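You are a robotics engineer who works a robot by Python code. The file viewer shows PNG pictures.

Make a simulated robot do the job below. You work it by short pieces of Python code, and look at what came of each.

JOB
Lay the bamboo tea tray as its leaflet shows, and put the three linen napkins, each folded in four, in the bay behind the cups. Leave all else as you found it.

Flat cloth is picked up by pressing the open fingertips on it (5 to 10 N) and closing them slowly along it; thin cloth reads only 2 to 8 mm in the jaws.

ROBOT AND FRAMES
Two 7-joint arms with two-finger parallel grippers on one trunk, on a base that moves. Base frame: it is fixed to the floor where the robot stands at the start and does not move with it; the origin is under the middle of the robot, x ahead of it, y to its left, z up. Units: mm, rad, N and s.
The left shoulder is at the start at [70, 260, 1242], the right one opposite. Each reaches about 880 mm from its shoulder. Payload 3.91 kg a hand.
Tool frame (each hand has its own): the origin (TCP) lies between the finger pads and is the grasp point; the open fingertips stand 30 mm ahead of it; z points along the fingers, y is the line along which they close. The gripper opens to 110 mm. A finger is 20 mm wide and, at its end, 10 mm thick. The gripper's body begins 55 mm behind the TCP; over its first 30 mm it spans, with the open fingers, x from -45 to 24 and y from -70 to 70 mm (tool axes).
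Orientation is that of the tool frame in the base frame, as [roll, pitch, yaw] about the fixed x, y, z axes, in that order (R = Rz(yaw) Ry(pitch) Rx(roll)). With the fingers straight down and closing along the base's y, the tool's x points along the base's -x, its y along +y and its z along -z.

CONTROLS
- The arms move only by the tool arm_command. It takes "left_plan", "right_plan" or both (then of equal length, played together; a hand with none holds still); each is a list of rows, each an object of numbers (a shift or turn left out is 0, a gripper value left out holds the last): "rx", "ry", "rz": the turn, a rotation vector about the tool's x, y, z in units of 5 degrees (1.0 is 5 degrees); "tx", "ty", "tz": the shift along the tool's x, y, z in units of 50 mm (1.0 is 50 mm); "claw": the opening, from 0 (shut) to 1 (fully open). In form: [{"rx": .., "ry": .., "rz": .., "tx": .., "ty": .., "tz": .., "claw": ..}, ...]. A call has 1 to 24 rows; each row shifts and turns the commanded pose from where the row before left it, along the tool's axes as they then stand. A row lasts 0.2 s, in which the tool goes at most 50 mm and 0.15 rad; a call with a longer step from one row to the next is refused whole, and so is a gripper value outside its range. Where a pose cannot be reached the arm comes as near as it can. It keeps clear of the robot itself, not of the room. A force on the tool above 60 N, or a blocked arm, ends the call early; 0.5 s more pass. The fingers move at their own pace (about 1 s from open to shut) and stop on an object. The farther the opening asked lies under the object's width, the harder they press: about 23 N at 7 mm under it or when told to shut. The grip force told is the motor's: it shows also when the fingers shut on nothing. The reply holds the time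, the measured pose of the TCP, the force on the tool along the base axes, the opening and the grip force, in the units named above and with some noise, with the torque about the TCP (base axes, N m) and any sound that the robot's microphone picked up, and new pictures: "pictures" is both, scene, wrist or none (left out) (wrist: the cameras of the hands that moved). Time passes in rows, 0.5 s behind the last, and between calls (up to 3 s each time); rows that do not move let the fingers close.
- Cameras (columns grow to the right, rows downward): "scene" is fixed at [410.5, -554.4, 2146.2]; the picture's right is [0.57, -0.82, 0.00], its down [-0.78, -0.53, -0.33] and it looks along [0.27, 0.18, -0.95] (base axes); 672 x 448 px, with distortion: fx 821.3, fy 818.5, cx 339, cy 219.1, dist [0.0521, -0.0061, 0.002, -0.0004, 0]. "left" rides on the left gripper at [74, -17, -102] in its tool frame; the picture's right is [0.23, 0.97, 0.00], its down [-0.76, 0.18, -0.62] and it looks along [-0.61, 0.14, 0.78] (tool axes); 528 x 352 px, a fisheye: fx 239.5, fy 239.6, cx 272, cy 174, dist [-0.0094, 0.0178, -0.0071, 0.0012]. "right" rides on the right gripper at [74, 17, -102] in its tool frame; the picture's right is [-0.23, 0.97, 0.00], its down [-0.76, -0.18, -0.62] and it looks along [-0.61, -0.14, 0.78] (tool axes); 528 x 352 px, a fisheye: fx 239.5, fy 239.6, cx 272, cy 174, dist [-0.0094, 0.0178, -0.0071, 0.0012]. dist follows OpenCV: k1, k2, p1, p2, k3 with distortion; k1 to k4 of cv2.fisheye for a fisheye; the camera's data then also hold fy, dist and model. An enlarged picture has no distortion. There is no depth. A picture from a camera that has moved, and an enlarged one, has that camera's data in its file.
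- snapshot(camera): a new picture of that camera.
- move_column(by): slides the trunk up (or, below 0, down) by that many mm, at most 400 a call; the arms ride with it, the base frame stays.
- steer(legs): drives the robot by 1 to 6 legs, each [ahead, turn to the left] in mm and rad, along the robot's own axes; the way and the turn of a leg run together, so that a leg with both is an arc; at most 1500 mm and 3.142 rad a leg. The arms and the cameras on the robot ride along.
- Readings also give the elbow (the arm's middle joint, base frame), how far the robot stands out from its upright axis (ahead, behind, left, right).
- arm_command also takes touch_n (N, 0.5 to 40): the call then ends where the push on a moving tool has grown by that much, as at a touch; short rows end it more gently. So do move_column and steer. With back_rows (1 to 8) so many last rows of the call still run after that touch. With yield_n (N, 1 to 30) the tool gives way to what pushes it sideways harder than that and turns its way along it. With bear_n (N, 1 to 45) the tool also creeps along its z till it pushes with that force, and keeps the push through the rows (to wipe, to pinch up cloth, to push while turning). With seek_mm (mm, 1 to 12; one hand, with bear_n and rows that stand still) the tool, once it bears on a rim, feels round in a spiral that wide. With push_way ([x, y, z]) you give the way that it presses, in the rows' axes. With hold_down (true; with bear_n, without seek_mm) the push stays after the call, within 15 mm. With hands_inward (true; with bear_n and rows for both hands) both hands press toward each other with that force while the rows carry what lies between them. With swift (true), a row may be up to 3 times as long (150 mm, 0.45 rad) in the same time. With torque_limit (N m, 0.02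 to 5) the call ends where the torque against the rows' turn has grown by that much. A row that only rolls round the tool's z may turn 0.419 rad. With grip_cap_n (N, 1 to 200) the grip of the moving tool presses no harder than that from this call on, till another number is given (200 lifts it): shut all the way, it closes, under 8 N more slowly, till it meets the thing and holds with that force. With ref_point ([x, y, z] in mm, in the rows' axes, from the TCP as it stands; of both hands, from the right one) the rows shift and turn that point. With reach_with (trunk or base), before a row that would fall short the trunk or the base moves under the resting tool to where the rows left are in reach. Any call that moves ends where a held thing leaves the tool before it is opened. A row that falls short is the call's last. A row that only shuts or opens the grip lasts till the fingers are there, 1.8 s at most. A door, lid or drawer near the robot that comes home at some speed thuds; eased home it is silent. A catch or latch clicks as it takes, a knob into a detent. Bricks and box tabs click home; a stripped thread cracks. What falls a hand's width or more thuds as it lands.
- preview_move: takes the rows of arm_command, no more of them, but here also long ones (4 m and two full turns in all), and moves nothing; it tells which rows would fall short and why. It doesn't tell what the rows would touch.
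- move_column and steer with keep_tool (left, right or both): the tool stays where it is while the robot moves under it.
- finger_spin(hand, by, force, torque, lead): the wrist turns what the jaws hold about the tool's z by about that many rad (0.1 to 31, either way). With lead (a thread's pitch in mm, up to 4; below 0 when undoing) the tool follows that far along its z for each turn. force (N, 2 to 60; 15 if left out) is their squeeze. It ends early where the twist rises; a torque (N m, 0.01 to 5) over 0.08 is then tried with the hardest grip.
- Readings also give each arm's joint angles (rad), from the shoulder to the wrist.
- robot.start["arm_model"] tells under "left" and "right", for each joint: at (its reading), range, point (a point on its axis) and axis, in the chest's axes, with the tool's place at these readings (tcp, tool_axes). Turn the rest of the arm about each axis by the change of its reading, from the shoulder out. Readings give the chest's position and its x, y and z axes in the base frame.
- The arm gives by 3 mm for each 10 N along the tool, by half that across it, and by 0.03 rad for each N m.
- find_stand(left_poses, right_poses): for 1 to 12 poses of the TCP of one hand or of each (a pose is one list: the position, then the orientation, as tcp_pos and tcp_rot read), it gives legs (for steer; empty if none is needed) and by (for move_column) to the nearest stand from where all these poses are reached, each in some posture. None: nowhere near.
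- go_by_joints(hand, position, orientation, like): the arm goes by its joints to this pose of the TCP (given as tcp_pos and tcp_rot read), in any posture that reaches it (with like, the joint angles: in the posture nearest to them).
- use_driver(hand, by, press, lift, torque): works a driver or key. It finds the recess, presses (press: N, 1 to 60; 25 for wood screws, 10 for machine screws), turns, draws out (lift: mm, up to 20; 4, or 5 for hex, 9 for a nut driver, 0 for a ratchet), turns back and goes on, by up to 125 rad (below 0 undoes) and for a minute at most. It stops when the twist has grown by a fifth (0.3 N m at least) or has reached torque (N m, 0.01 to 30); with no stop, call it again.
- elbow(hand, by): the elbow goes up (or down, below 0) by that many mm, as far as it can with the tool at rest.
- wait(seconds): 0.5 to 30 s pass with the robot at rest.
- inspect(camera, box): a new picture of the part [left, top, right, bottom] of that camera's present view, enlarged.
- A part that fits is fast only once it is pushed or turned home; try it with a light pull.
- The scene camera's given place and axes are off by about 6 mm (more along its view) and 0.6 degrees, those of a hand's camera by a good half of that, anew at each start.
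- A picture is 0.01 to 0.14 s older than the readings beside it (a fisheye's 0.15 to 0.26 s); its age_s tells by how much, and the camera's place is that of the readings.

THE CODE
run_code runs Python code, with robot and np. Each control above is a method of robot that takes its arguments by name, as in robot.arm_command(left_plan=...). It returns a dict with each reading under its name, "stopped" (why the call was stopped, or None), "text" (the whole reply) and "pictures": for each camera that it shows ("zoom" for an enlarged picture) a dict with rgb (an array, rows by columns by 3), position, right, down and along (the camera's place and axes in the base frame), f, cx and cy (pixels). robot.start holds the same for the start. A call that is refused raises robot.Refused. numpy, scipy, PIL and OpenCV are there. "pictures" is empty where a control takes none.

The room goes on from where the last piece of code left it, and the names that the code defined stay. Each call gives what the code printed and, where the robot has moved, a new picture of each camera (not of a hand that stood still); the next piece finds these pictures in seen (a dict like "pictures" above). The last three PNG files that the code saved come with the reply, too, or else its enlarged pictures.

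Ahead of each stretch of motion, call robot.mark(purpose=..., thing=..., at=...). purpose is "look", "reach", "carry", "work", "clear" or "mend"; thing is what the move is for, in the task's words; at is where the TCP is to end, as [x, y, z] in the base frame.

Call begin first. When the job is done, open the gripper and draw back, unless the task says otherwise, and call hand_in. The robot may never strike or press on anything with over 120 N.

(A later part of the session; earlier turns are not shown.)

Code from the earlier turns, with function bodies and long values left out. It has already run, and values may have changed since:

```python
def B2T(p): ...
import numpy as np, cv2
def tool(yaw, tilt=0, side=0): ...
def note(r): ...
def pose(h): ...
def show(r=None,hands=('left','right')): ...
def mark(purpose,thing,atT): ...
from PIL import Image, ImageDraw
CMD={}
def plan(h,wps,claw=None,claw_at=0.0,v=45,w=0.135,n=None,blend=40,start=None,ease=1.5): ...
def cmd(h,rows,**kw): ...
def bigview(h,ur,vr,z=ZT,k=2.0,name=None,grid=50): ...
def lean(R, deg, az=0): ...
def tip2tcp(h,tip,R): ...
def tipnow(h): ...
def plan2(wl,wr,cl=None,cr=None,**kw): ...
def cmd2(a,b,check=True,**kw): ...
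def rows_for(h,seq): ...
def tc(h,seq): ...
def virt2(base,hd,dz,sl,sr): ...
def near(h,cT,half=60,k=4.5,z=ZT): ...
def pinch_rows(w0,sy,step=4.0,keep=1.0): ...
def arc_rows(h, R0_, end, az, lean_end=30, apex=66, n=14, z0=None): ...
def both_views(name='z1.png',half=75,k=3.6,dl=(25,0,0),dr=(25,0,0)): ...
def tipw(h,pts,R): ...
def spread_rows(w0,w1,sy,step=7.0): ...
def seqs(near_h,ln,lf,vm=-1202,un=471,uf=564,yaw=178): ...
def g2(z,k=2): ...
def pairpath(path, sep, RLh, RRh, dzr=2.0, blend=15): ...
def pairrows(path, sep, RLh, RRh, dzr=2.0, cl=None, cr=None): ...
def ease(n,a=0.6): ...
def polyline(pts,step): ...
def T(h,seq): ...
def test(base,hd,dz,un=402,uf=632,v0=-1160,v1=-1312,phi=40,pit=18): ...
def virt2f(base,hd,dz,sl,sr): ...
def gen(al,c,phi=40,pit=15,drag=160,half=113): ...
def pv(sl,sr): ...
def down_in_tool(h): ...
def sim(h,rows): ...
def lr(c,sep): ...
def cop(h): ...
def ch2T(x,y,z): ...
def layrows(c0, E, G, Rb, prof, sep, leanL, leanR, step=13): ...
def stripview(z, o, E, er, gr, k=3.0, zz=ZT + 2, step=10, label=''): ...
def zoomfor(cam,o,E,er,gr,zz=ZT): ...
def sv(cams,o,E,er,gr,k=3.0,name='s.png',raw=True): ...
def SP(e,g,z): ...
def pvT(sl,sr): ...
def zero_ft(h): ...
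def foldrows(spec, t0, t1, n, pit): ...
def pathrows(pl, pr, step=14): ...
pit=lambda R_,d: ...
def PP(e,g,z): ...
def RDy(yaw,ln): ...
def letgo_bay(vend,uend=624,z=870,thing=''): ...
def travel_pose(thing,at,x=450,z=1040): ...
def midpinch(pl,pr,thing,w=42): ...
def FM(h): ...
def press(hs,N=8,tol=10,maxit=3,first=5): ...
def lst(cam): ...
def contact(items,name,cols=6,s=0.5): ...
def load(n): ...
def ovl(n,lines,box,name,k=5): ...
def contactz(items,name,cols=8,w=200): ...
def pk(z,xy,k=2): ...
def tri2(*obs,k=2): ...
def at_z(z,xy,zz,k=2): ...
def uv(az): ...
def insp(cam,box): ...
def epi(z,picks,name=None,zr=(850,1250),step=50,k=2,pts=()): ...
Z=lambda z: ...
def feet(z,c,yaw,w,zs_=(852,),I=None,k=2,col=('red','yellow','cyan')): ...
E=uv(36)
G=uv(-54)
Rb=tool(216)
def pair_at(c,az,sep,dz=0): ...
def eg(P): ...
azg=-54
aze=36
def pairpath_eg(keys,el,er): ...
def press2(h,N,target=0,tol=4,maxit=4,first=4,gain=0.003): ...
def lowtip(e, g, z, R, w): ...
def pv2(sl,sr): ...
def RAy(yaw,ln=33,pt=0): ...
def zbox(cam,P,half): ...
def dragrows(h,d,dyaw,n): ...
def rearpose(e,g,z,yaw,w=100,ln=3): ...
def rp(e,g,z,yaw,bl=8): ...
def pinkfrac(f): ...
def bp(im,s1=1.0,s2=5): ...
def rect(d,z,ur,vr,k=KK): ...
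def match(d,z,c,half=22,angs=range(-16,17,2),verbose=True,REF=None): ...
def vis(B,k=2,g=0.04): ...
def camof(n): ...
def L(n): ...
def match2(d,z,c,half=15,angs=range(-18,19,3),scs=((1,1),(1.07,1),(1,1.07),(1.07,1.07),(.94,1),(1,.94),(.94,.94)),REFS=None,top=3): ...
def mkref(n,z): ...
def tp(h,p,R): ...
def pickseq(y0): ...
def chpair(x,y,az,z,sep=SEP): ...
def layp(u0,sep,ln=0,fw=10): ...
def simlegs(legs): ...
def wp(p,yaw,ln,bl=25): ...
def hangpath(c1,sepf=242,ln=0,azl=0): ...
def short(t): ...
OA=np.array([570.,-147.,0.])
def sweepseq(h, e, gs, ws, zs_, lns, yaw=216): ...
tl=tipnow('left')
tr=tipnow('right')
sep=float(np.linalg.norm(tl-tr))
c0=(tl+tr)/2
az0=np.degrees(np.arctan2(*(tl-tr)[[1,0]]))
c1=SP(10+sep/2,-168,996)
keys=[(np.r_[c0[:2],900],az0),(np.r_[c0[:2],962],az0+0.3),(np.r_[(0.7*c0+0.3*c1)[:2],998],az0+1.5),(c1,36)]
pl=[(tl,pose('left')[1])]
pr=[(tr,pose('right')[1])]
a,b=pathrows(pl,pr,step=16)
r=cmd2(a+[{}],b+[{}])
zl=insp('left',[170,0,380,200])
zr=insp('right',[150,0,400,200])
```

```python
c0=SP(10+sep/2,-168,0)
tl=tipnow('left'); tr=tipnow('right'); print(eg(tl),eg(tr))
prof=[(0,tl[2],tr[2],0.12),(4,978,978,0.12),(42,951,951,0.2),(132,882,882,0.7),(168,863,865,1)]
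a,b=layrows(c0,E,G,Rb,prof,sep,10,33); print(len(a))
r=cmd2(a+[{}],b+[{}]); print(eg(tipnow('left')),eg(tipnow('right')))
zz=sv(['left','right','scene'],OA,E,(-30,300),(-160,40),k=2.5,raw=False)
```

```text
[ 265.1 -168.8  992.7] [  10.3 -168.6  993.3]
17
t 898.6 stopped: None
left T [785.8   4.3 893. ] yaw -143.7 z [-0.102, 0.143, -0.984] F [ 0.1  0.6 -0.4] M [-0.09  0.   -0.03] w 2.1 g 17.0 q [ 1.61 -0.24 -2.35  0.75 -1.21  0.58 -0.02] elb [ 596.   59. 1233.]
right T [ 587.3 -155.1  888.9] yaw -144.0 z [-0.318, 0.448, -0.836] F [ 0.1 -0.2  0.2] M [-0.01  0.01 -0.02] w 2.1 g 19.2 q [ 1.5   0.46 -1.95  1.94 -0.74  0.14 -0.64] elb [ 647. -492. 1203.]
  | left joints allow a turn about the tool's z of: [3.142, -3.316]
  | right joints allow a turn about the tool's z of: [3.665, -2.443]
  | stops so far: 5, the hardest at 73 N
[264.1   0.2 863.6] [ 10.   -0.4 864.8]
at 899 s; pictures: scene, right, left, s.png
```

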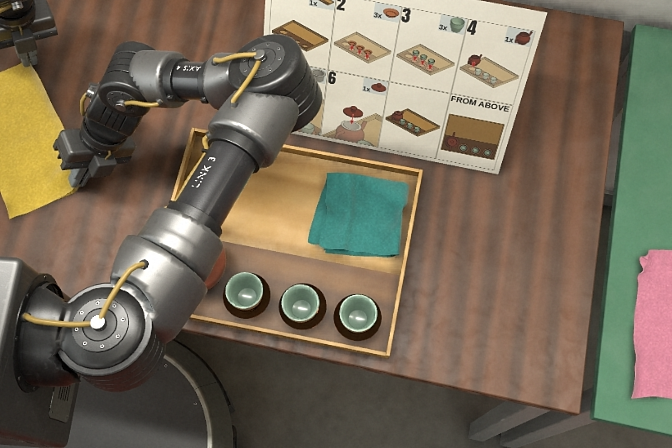

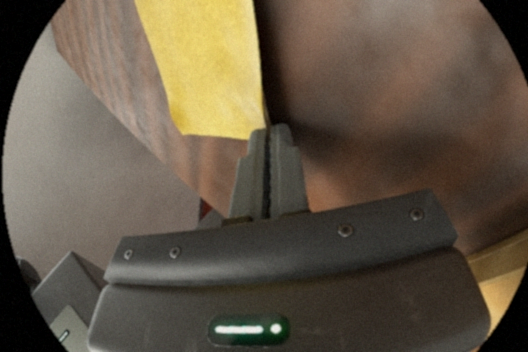

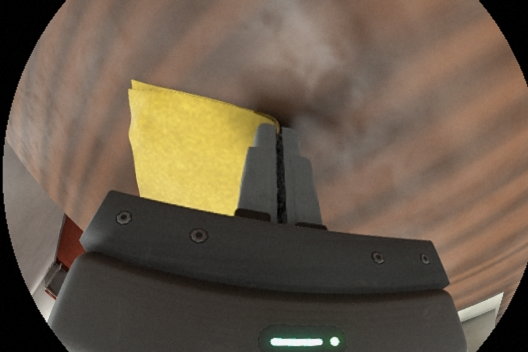

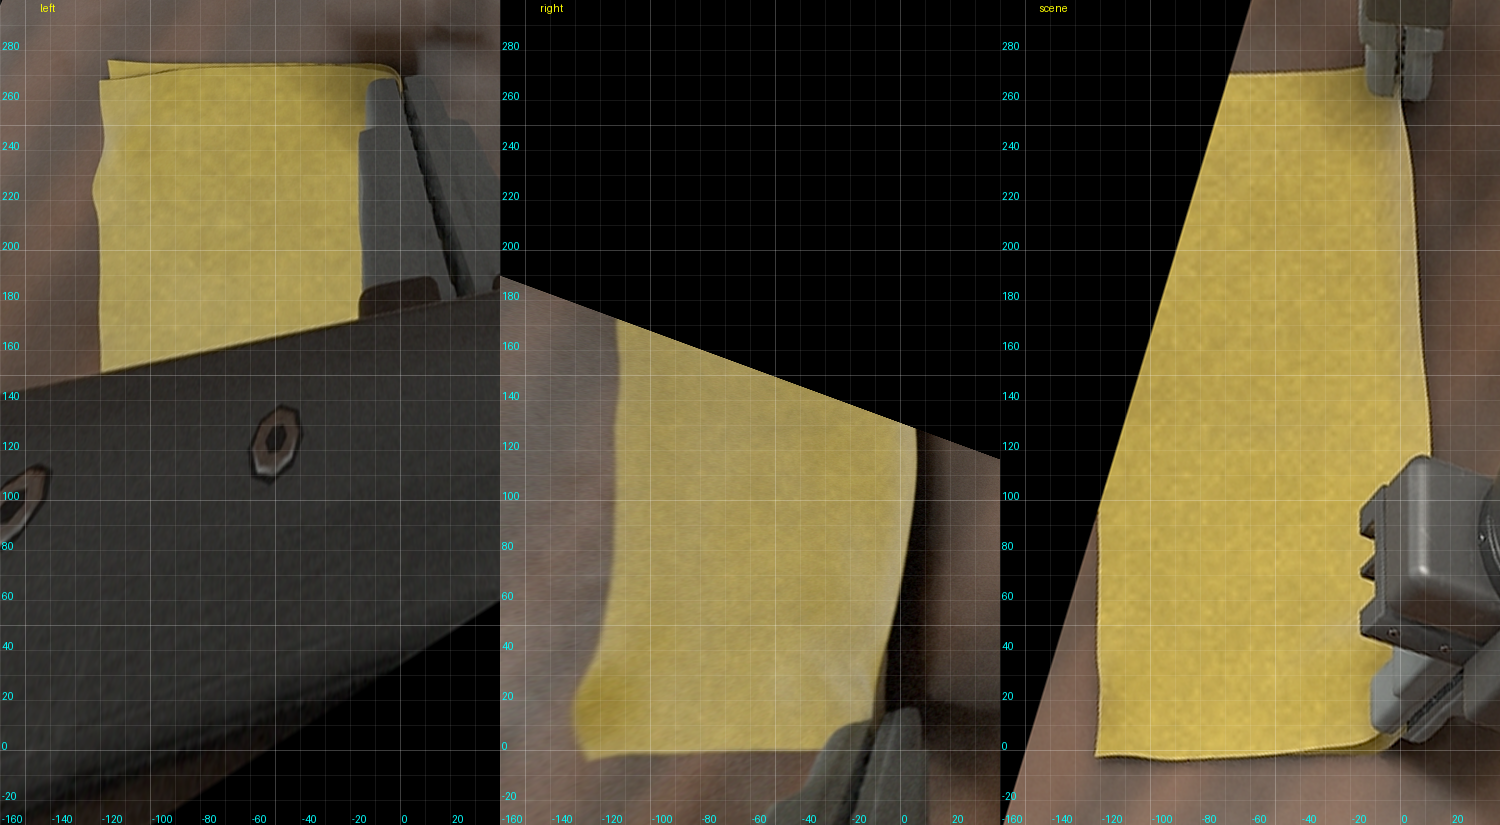

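```python
tl=tipnow('left'); Rl_=pose('left')[1]; tr=tipnow('right')
mark('clear','yellow napkin',tip2tcp('left',tl+Z(35)+12*G,Rl_))
rows=[dict(claw=12/110,ty=0.04),dict(claw=24/110,ty=0.06),dict(ty=0.1,tz=-0.16),dict(ty=0.08,tz=-0.36)]
r=note(robot.arm_command(left_plan=rows)); CMD.pop('left',None)
RB=tool(306); RA=lean(Rb,33,azg+180)
wl=[(tip2tcp('left',SP(235,-35,915),tool(228)),tool(228),30),(tip2tcp('left',SP(120,-110,912),tool(275)),tool(275),50),(tip2tcp('left',SP(14,-104,880),RB),RB)]
rows=plan('left',wl,claw=40,v=35); print(len(rows),robot.preview_move(left_plan=rows)['text'][:200])
mark('reach','yellow napkin',SP(14,-104,882)); r=cmd('left',rows); show(r); zero_ft('left')
zz=sv(['left','scene'],OA,E,(-30,70),(-145,-45),k=7,raw=True)
```

```text
14 every row is in reach
t 903.5 stopped: None
left T [519.  -53.9 910.7] yaw -54.1 z [-0.001, -0.005, -1.0] F [-0.   0.2 -0.5] M [-0.03  0.   -0.02] w 40.1 g 0.1 q [ 1.65  0.02 -1.92  2.18 -1.23 -0.13  2.63] elb [ 600.  151. 1258.]
right T [ 587.7 -155.5  888.7] yaw -144.0 z [-0.318, 0.448, -0.836] F [0.1 0.1 0.1] M [-0.01  0.03  0.  ] w 2.1 g 19.0 q [ 1.5   0.46 -1.95  1.94 -0.74  0.14 -0.64] elb [ 647. -492. 1203.]
  | left joints allow a turn about the tool's z of: [5.585, -0.349]
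  | stops so far: 5, the hardest at 73 N
at 903 s; pictures: scene, left, s.png, raw.png
```

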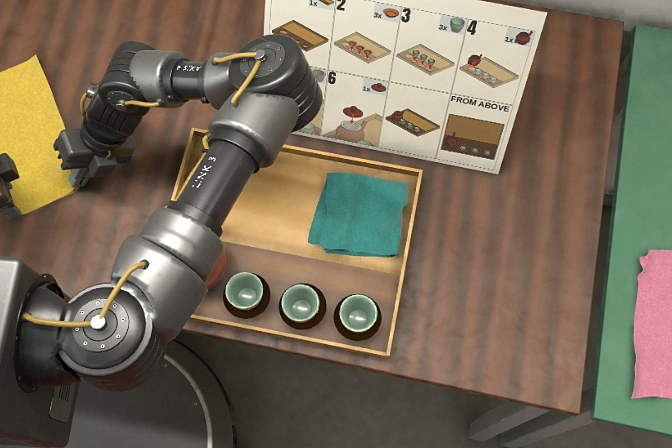

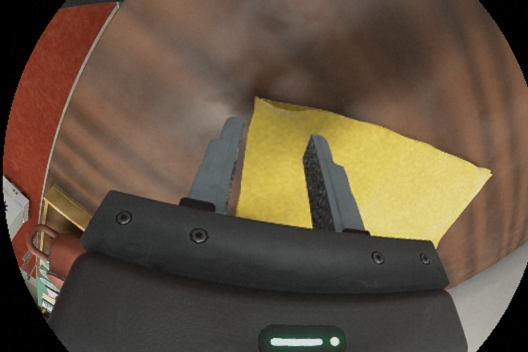

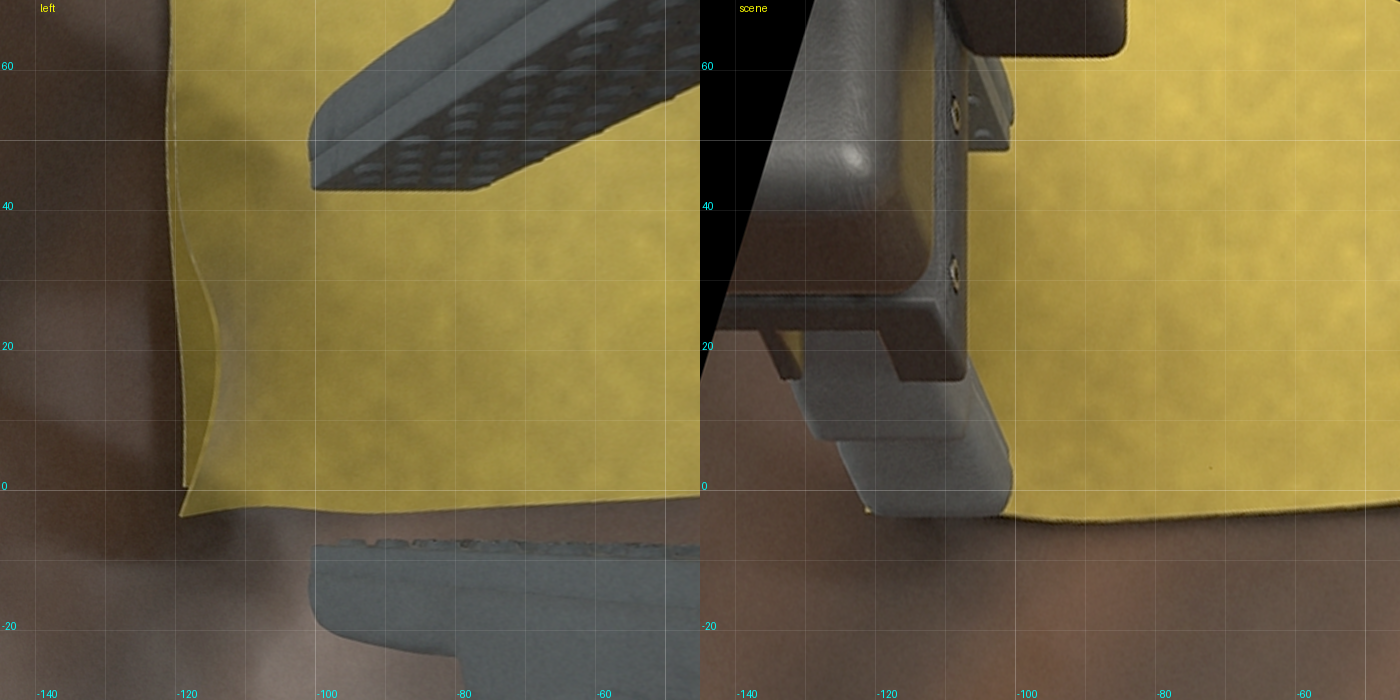

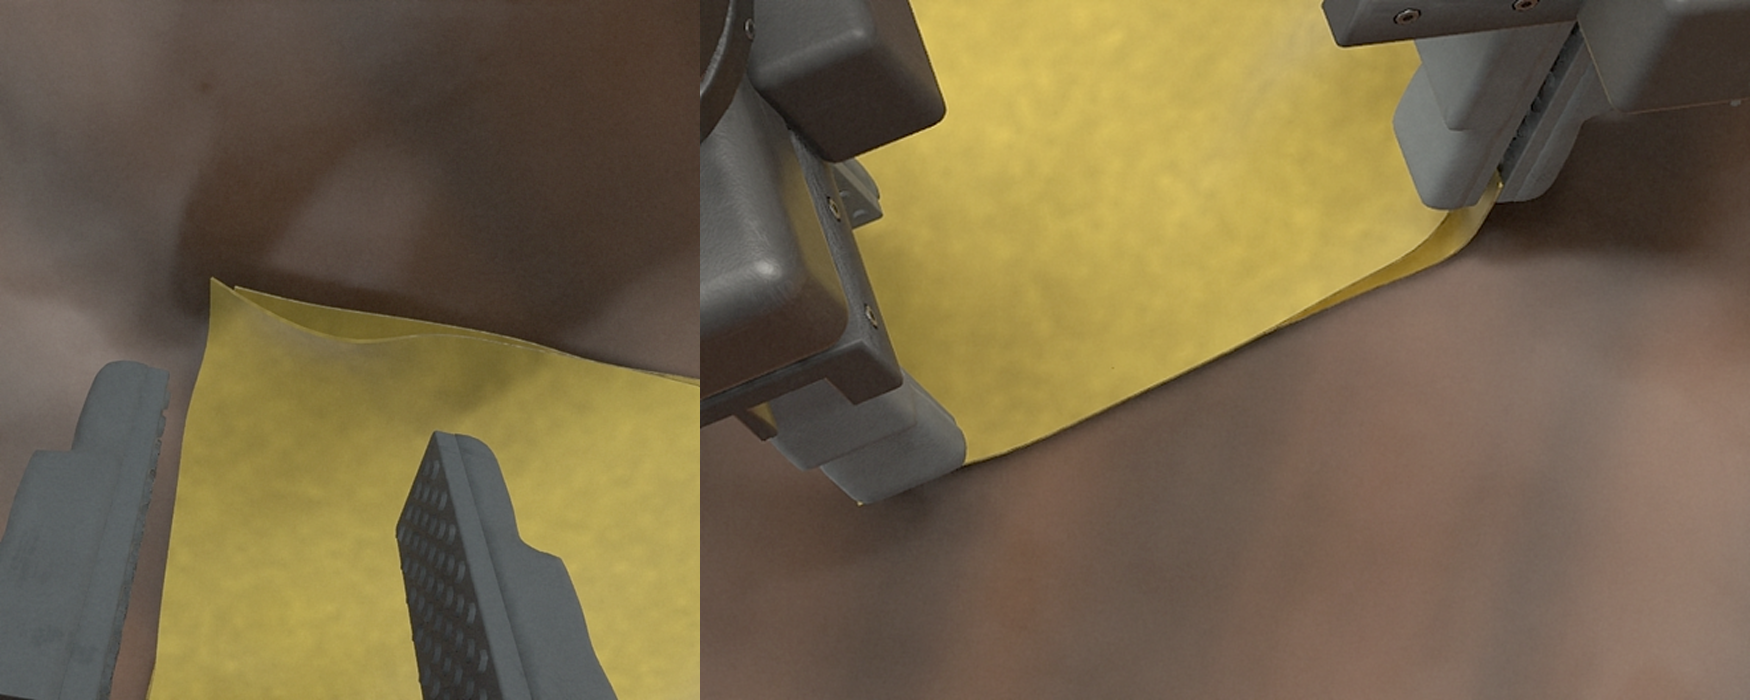

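```python
wl=tipw('left',[SP(9,-108,868),SP(9,-108.5,856.5)],lean(RB,1.5,aze+180))
rows=plan('left',wl,v=12,blend=6,claw=33)
mark('reach','yellow napkin',wl[-1][0]); r=cmd('left',rows); zero_ft('left')
mark('work','yellow napkin',wl[-1][0]+15*E-Z(4)); r=press2('left',8,target=0,tol=6); print(eg(tipnow('left')),B2T(pose('left')[1][:,2])@E)
zl=insp('left',[200,70,350,200]); Image.fromarray(g2(zl,1.5)).save('a.png')
zz=sv(['left'],OA,E,(-30,70),(-145,-45),k=7,raw=False)
```

```text
21.8 9.8 | 25.5 8.9 | 21.7 8.7 | 21.4 8.9 | 17.3 8.7 | 
[   9.3 -109.   852.2] -0.0015896072741515875
at 909 s; pictures: scene, left, a.png, s.png
```

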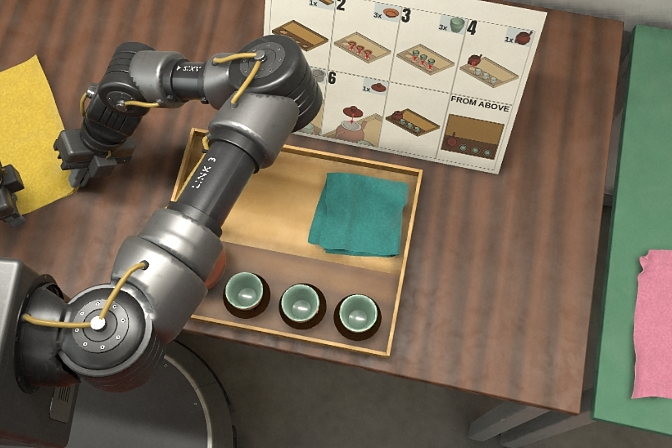

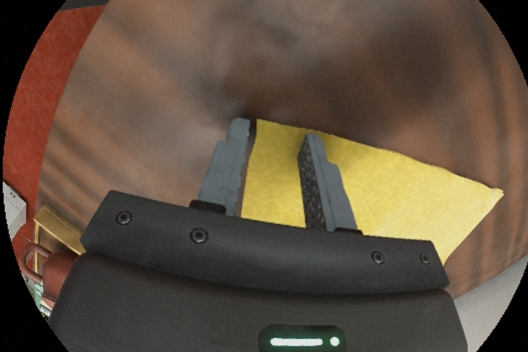

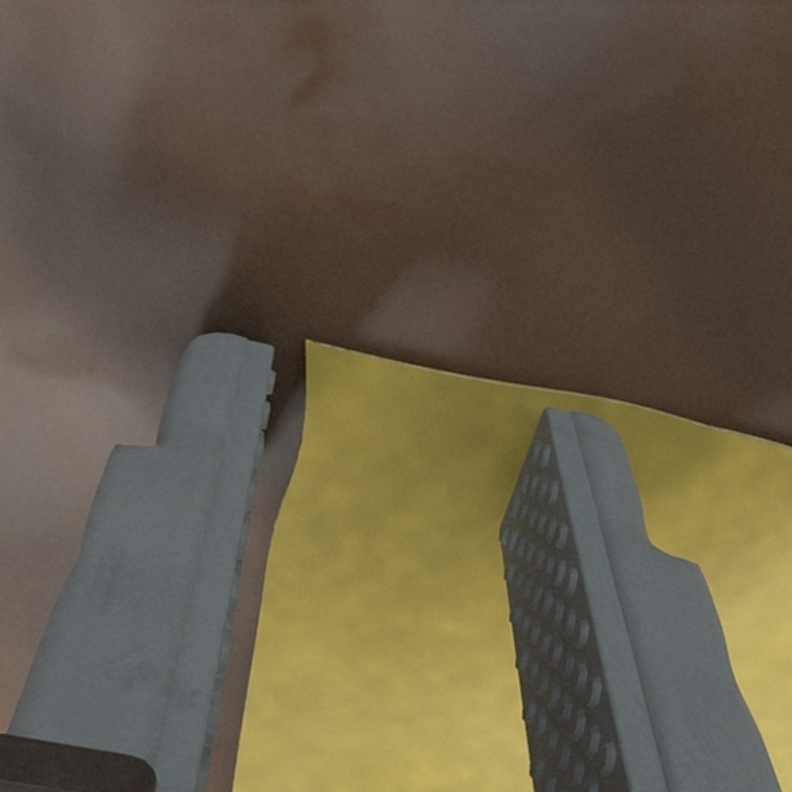

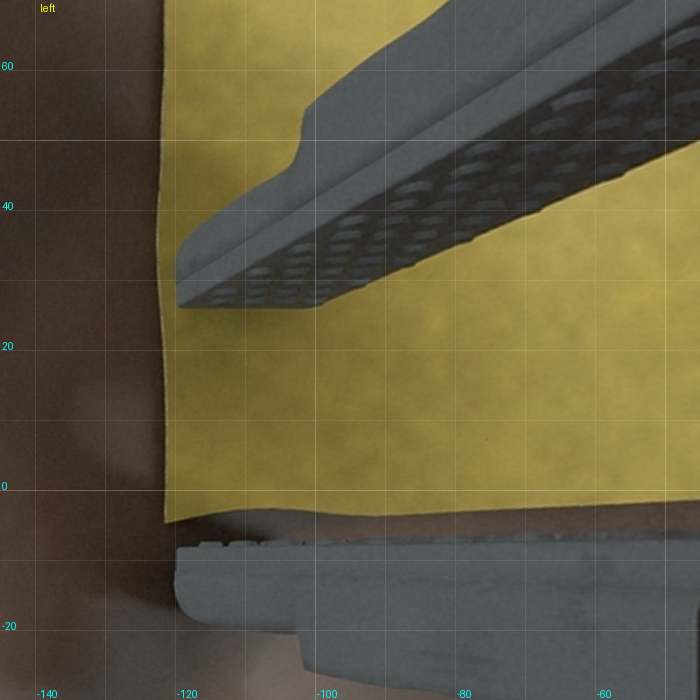

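```python
r=note(robot.arm_command(left_plan=[dict(rx=-0.12),{},{}],bear_n=8)); print(cop('left'))
if cop('left')[0]>6: r=press2('left',8,target=0,tol=6,first=0,maxit=2,gain=0.005)
rows=[dict(ty=1.9/50,claw=float(x/110),rx=-0.012) for x in (29.2,25.4,21.6,17.8)]
r=note(robot.arm_command(left_plan=rows+[{}],bear_n=8)); show(r,['left']); print(cop('left'),eg(tipnow('left')))
zl=insp('left',[210,80,340,190]); Image.fromarray(g2(zl,2)).save('a.png')
```

```text
(13.9, 8.5)
13.9 8.5 | 14.8 9.0 | 14.6 8.7 | 
t 912.6 stopped: None
left T [518.  -49.9 881.7] yaw -54.4 z [0.023, 0.012, -1.0] F [-1.5 -1.4  7.9] M [-0.03 -0.02 -0.03] w 17.0 g 0.1 q [ 1.59  0.01 -1.98  2.15 -1.24 -0.22  2.61] elb [ 602.  146. 1232.]
  | left joints allow a turn about the tool's z of: [5.585, -0.349]
  | stops so far: 5, the hardest at 73 N
(9.9, 8.6) [  16.3 -108.1  851.9]
at 913 s; pictures: scene, left, a.png
```

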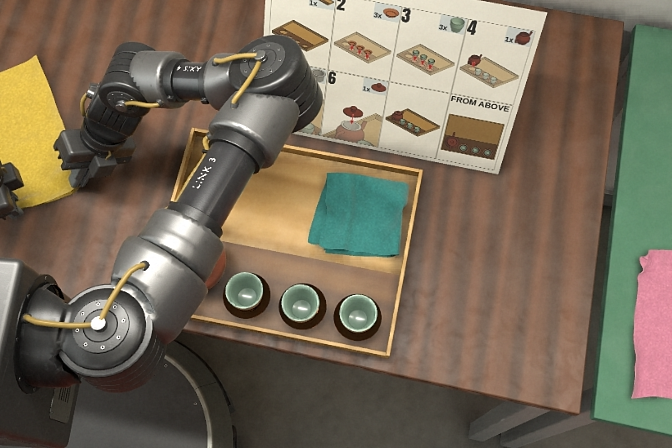

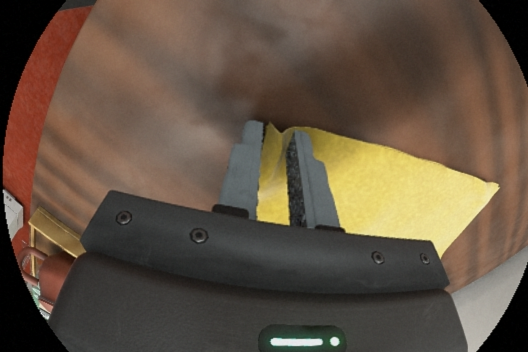

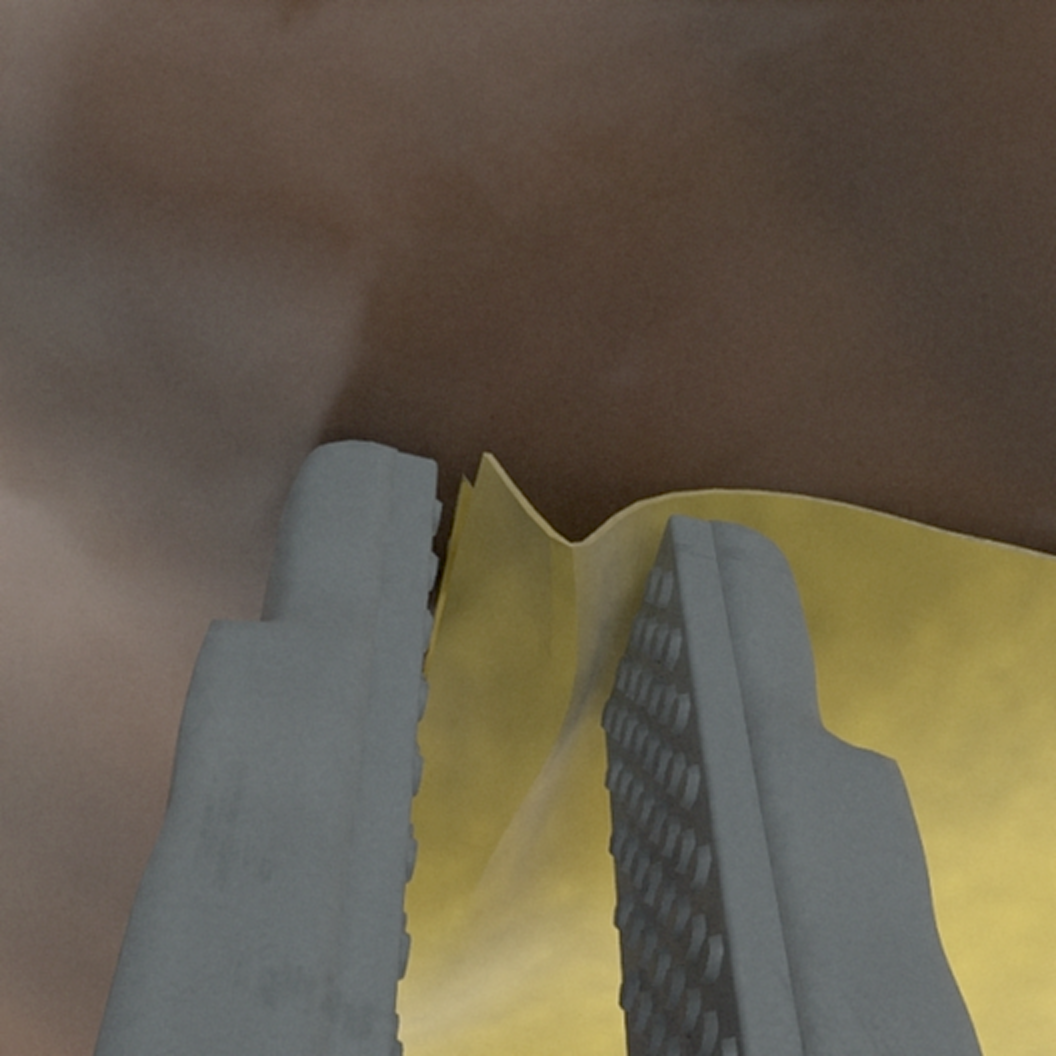

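```python
rows=[dict(ty=2/50,claw=13/110,rx=-0.012),dict(ty=2/50,claw=9/110),dict(ty=2/50,claw=0),{},{}]
r=note(robot.arm_command(left_plan=rows,bear_n=7)); show(r); print(cop('left'),eg(tipnow('left')))
zl=insp('left',[210,80,340,190]); Image.fromarray(g2(zl,2)).save('a.png')
zz=sv(['left','right','scene'],OA,E,(-30,300),(-160,40),k=2.5,raw=False)
```

```text
t 913.8 stopped: None
left T [523.2 -45.6 881.9] yaw -54.3 z [0.018, 0.01, -1.0] F [0.1 0.2 8. ] M [-0.01 -0.01 -0.03] w 2.1 g 21.2 q [ 1.59  0.03 -1.97  2.14 -1.23 -0.21  2.58] elb [ 601.  154. 1233.]
right T [ 587.  -155.7  889.1] yaw -144.0 z [-0.316, 0.448, -0.837] F [ 0.  -0.4  0.1] M [ 0.04  0.   -0.04] w 2.1 g 19.1 q [ 1.5   0.46 -1.95  1.94 -0.74  0.14 -0.64] elb [ 647. -492. 1203.]
  | left joints allow a turn about the tool's z of: [5.585, -0.349]
  | stops so far: 5, the hardest at 73 N
(2.1, 8.6) [  22.9 -108.5  852.1]
at 914 s; pictures: scene, left, a.png, s.png
```

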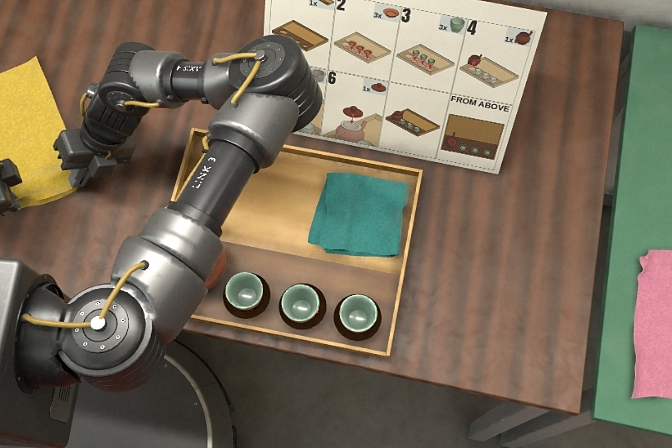

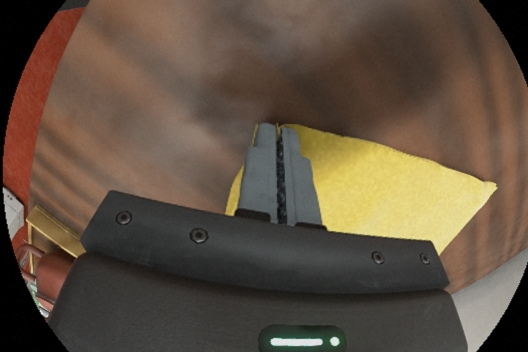

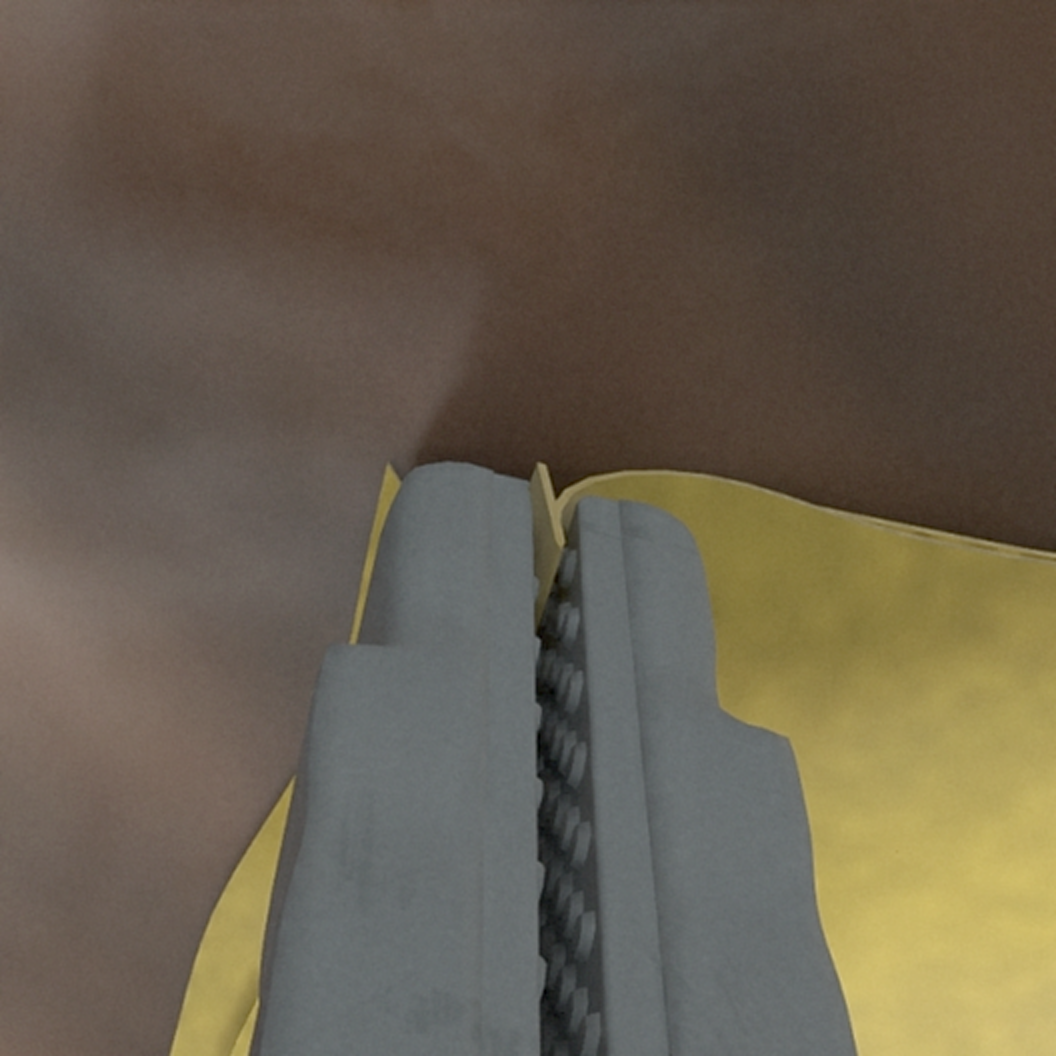

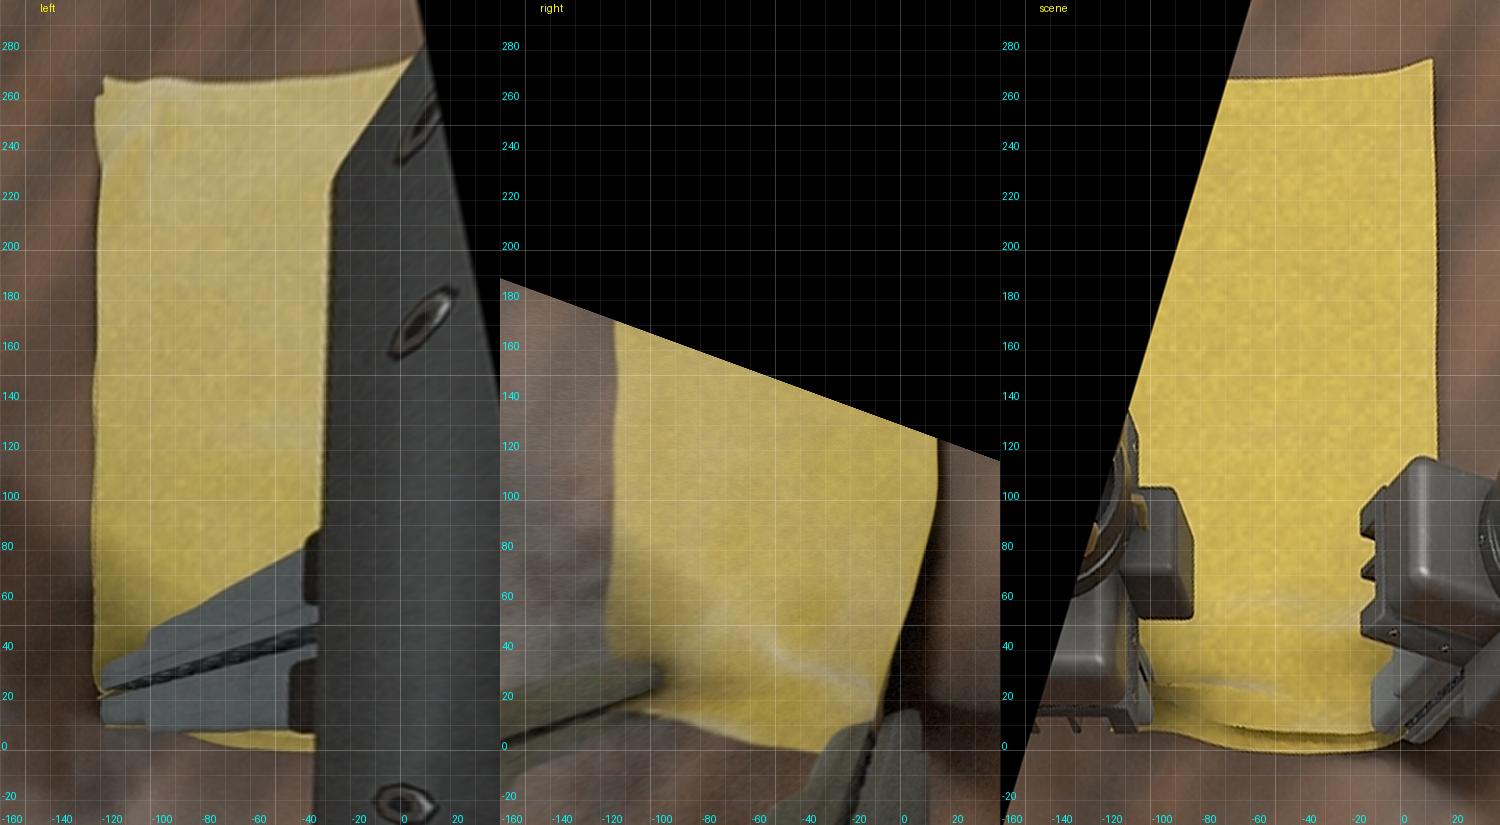

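```python
tl=tipnow('left'); Rl_=pose('left')[1]
mark('work','yellow napkin',tip2tcp('left',SP(250,-108,865),RB))
r=cmd('left',plan('left',tipw('left',[SP(26,-107,867)],Rl_),v=8)+[{}]); show(r,['left'])
zl=insp('left',[200,60,350,190]); zs=zbox('scene',SP(15,-90,858),25); Image.fromarray(g2(zl,2)).save('a.png'); Image.fromarray(g2(zs,2)).save('b.png')
```

```text
t 915.0 stopped: None
left T [527.5 -44.1 894.3] yaw -54.2 z [0.017, 0.01, -1.0] F [-0.   0.2 -0.6] M [-0.03  0.   -0.03] w 2.1 g 21.4 q [ 1.62  0.04 -1.95  2.15 -1.24 -0.18  2.58] elb [ 601.  157. 1244.]
  | left joints allow a turn about the tool's z of: [5.585, -0.349]
  | stops so far: 5, the hardest at 73 N
at 915 s; pictures: scene, left, a.png, b.png
```

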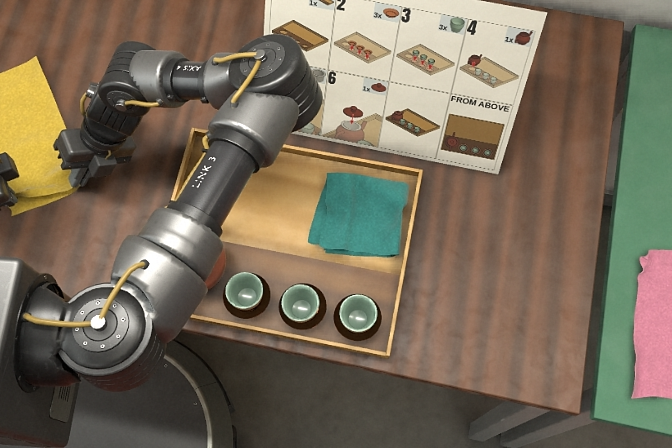

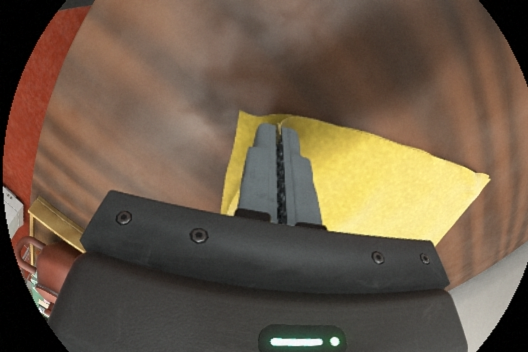

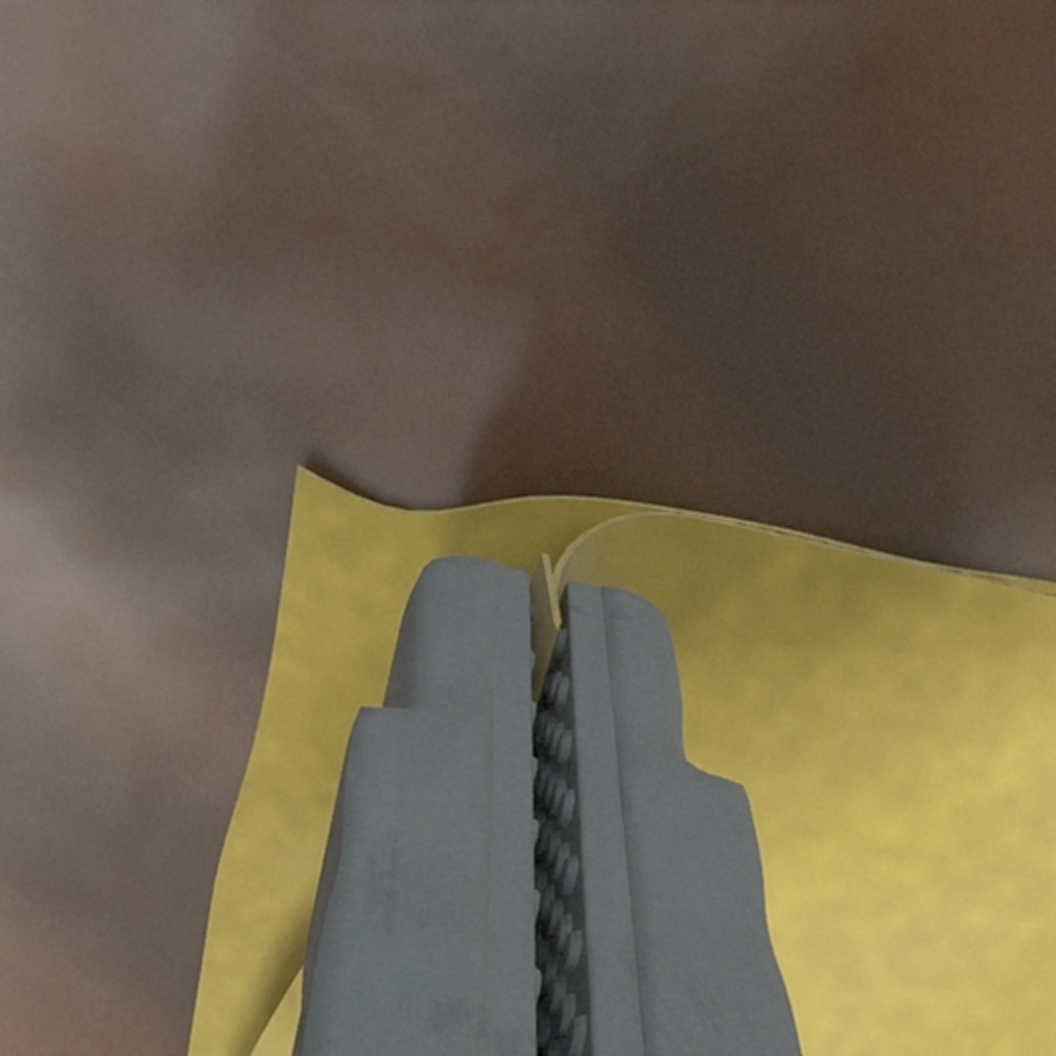

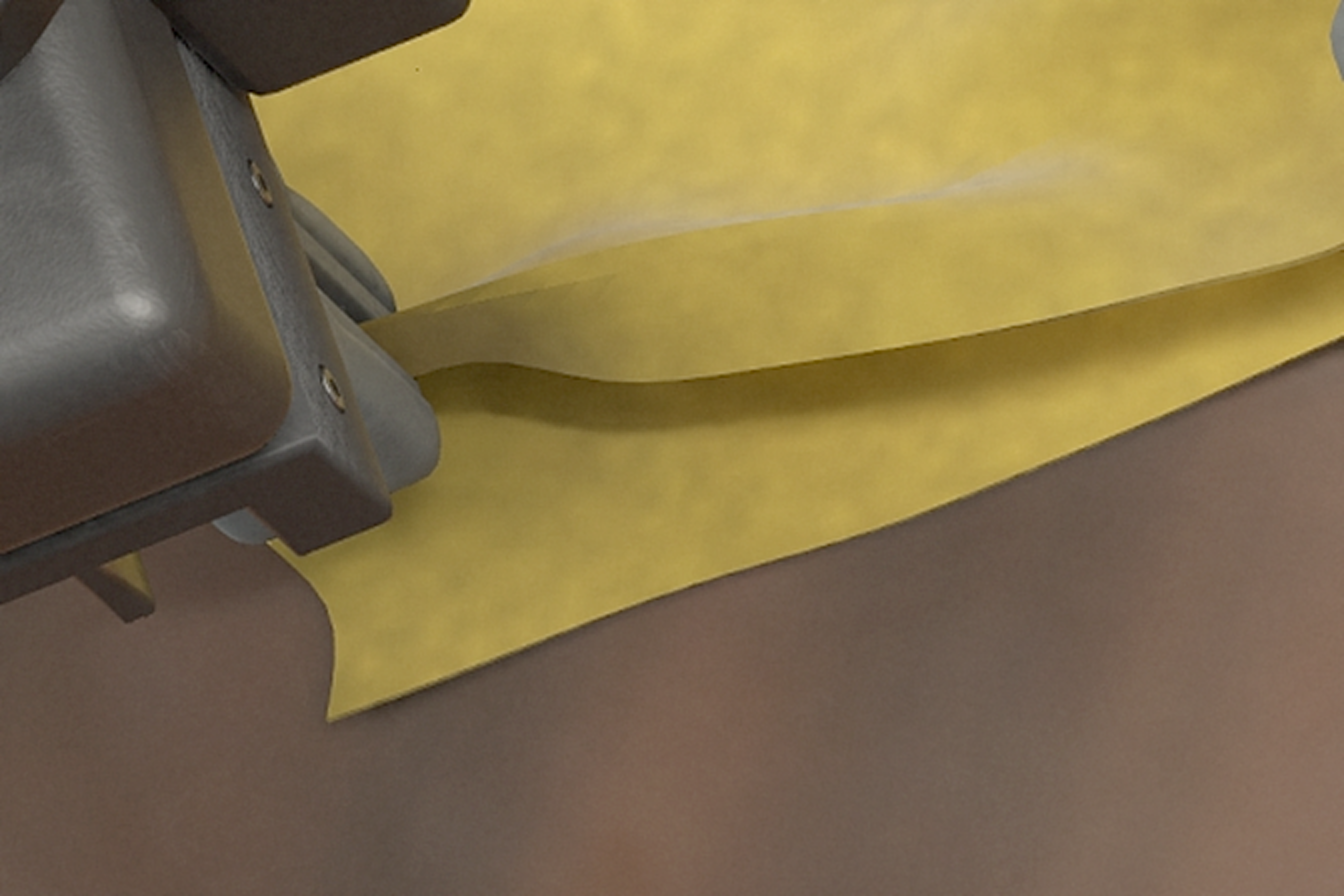

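```python
RBt=lean(RB,1.6,aze)
mark('mend','yellow napkin',tip2tcp('left',SP(16,-109,852),RBt))
seq=[(SP(24,-108,862),RBt),(SP(22,-109,857.5),RBt),(SP(19,-109.5,857),RBt),(SP(16,-110,857),RBt),(SP(16,-110,857),RBt)]
rows=rows_for('left',seq); rows[1]['claw']=18/110; rows[2]['claw']=34/110; rows[3]['claw']=48/110
r=note(robot.arm_command(left_plan=rows+[{}])); CMD.pop('left',None); show(r,['left']); zero_ft('left'); print(eg(tipnow('left')),B2T(pose('left')[1][:,2])@E)
zl=insp('left',[200,70,350,200]); Image.fromarray(g2(zl,1.5)).save('a.png')
zz=sv(['left'],OA,E,(-30,70),(-145,-45),k=7,raw=False)
```

```text
t 916.3 stopped: None
left T [516.2 -48.6 886.4] yaw -53.9 z [0.024, 0.02, -0.999] F [ 0.1  0.2 -0.7] M [-0.05  0.01 -0.02] w 48.0 g 0.0 q [ 1.62 -0.   -2.    2.16 -1.22 -0.2   2.64] elb [ 601.  141. 1244.]
  | left joints allow a turn about the tool's z of: [5.585, -0.349]
  | stops so far: 5, the hardest at 73 N
[  15.8 -110.3  856.6] 0.03158440921398887
at 916 s; pictures: scene, left, a.png, s.png
```

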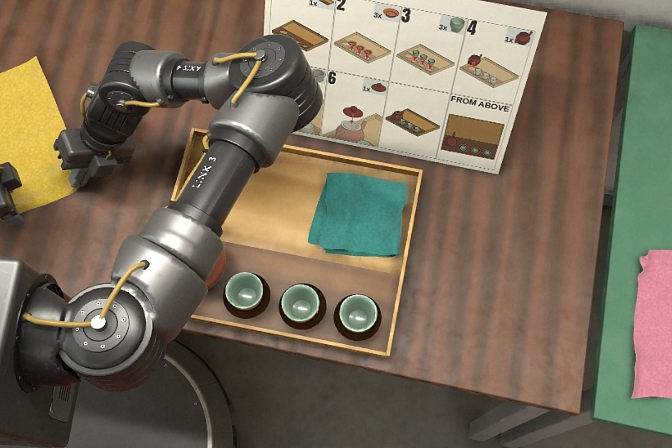

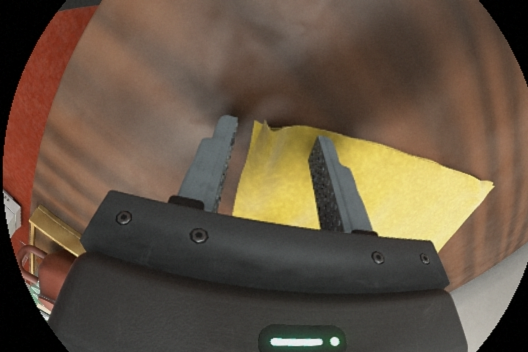

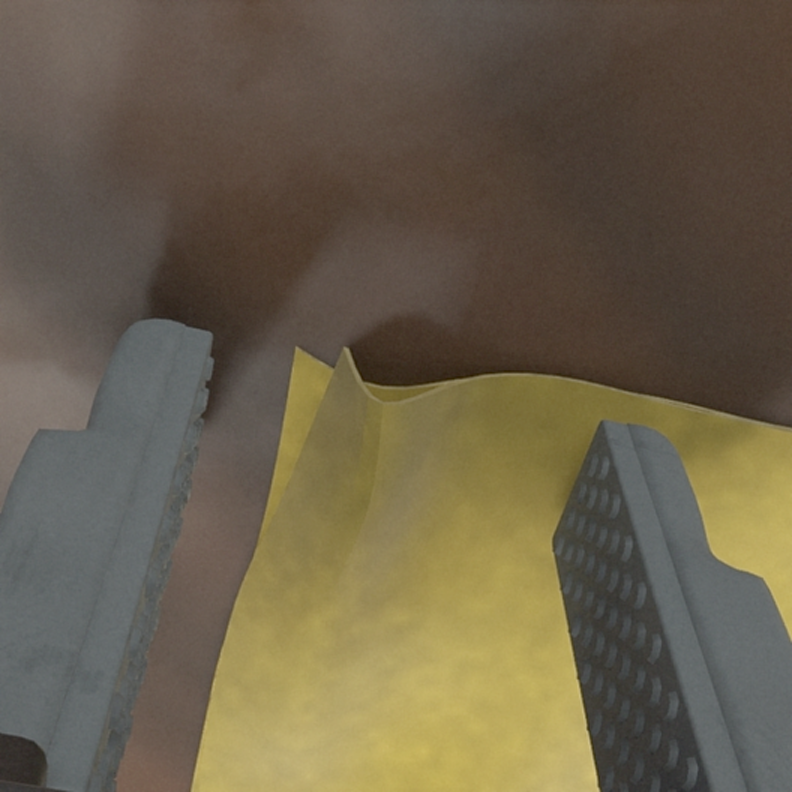

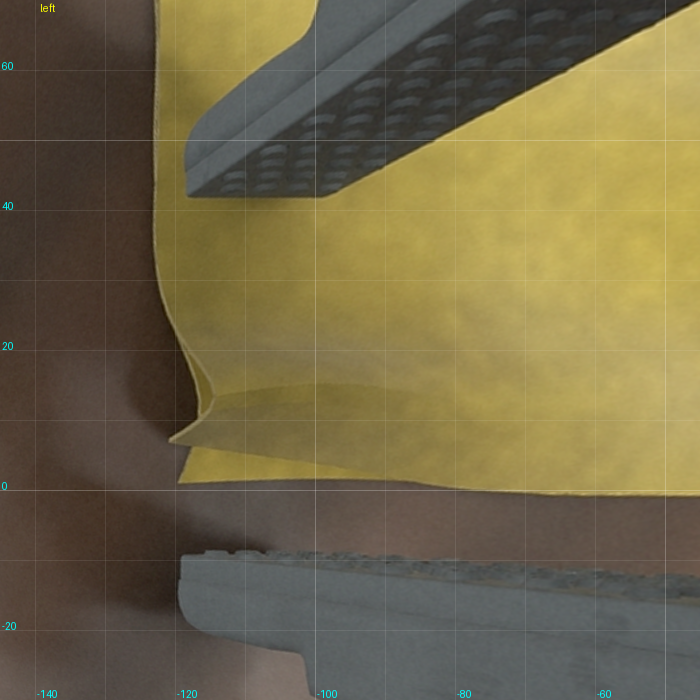

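```python
mark('work','yellow napkin',tip2tcp('left',SP(38,-110,852),RBt))
r=press2('left',8,target=-4,tol=9,first=4,maxit=3,gain=0.003); print(eg(tipnow('left')),np.degrees(B2T(pose('left')[1][:,2])@E))
t0_=np.degrees(B2T(pose('left')[1][:,2])@E); hgt=np.sin(np.radians(t0_-0.2))*53
ws=[43,38,33,28,23.5]; w=48; rows=[]; tp_=t0_
for x in ws:
    tl_=np.degrees(np.arcsin(hgt/(x+5)))+0.2
    rows.append(dict(ty=(w-x)/2/50,claw=x/110,rx=float(-(tl_-tp_)/5))); w=x; tp_=tl_
print(hgt,tp_)
r=note(robot.arm_command(left_plan=rows+[{}],bear_n=8,ref_point=[0,0,30])); show(r,['left']); print(cop('left'),eg(tipnow('left')),np.degrees(B2T(pose('left')[1][:,2])@E))
zl=insp('left',[210,80,340,190]); Image.fromarray(g2(zl,2)).save('a.png')
```

```text
-13.7 12.7 | -7.3 9.7 | 
[  16.  -109.7  851.5] 1.809653346375672
1.4887729317322747 3.194359564176005
t 919.5 stopped: None
left T [524.9 -43.1 881.3] yaw -53.9 z [0.041, 0.03, -0.999] F [-2.  -1.1  7.9] M [-0.02  0.01 -0.02] w 21.9 g 0.0 q [ 1.61  0.01 -2.01  2.14 -1.22 -0.22  2.61] elb [ 601.  145. 1240.]
  | left joints allow a turn about the tool's z of: [5.585, -0.349]
  | stops so far: 5, the hardest at 73 N
(9.3, 8.7) [  26.6 -109.7  851.5] 2.897505905257929
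at 920 s; pictures: scene, left, a.png
```

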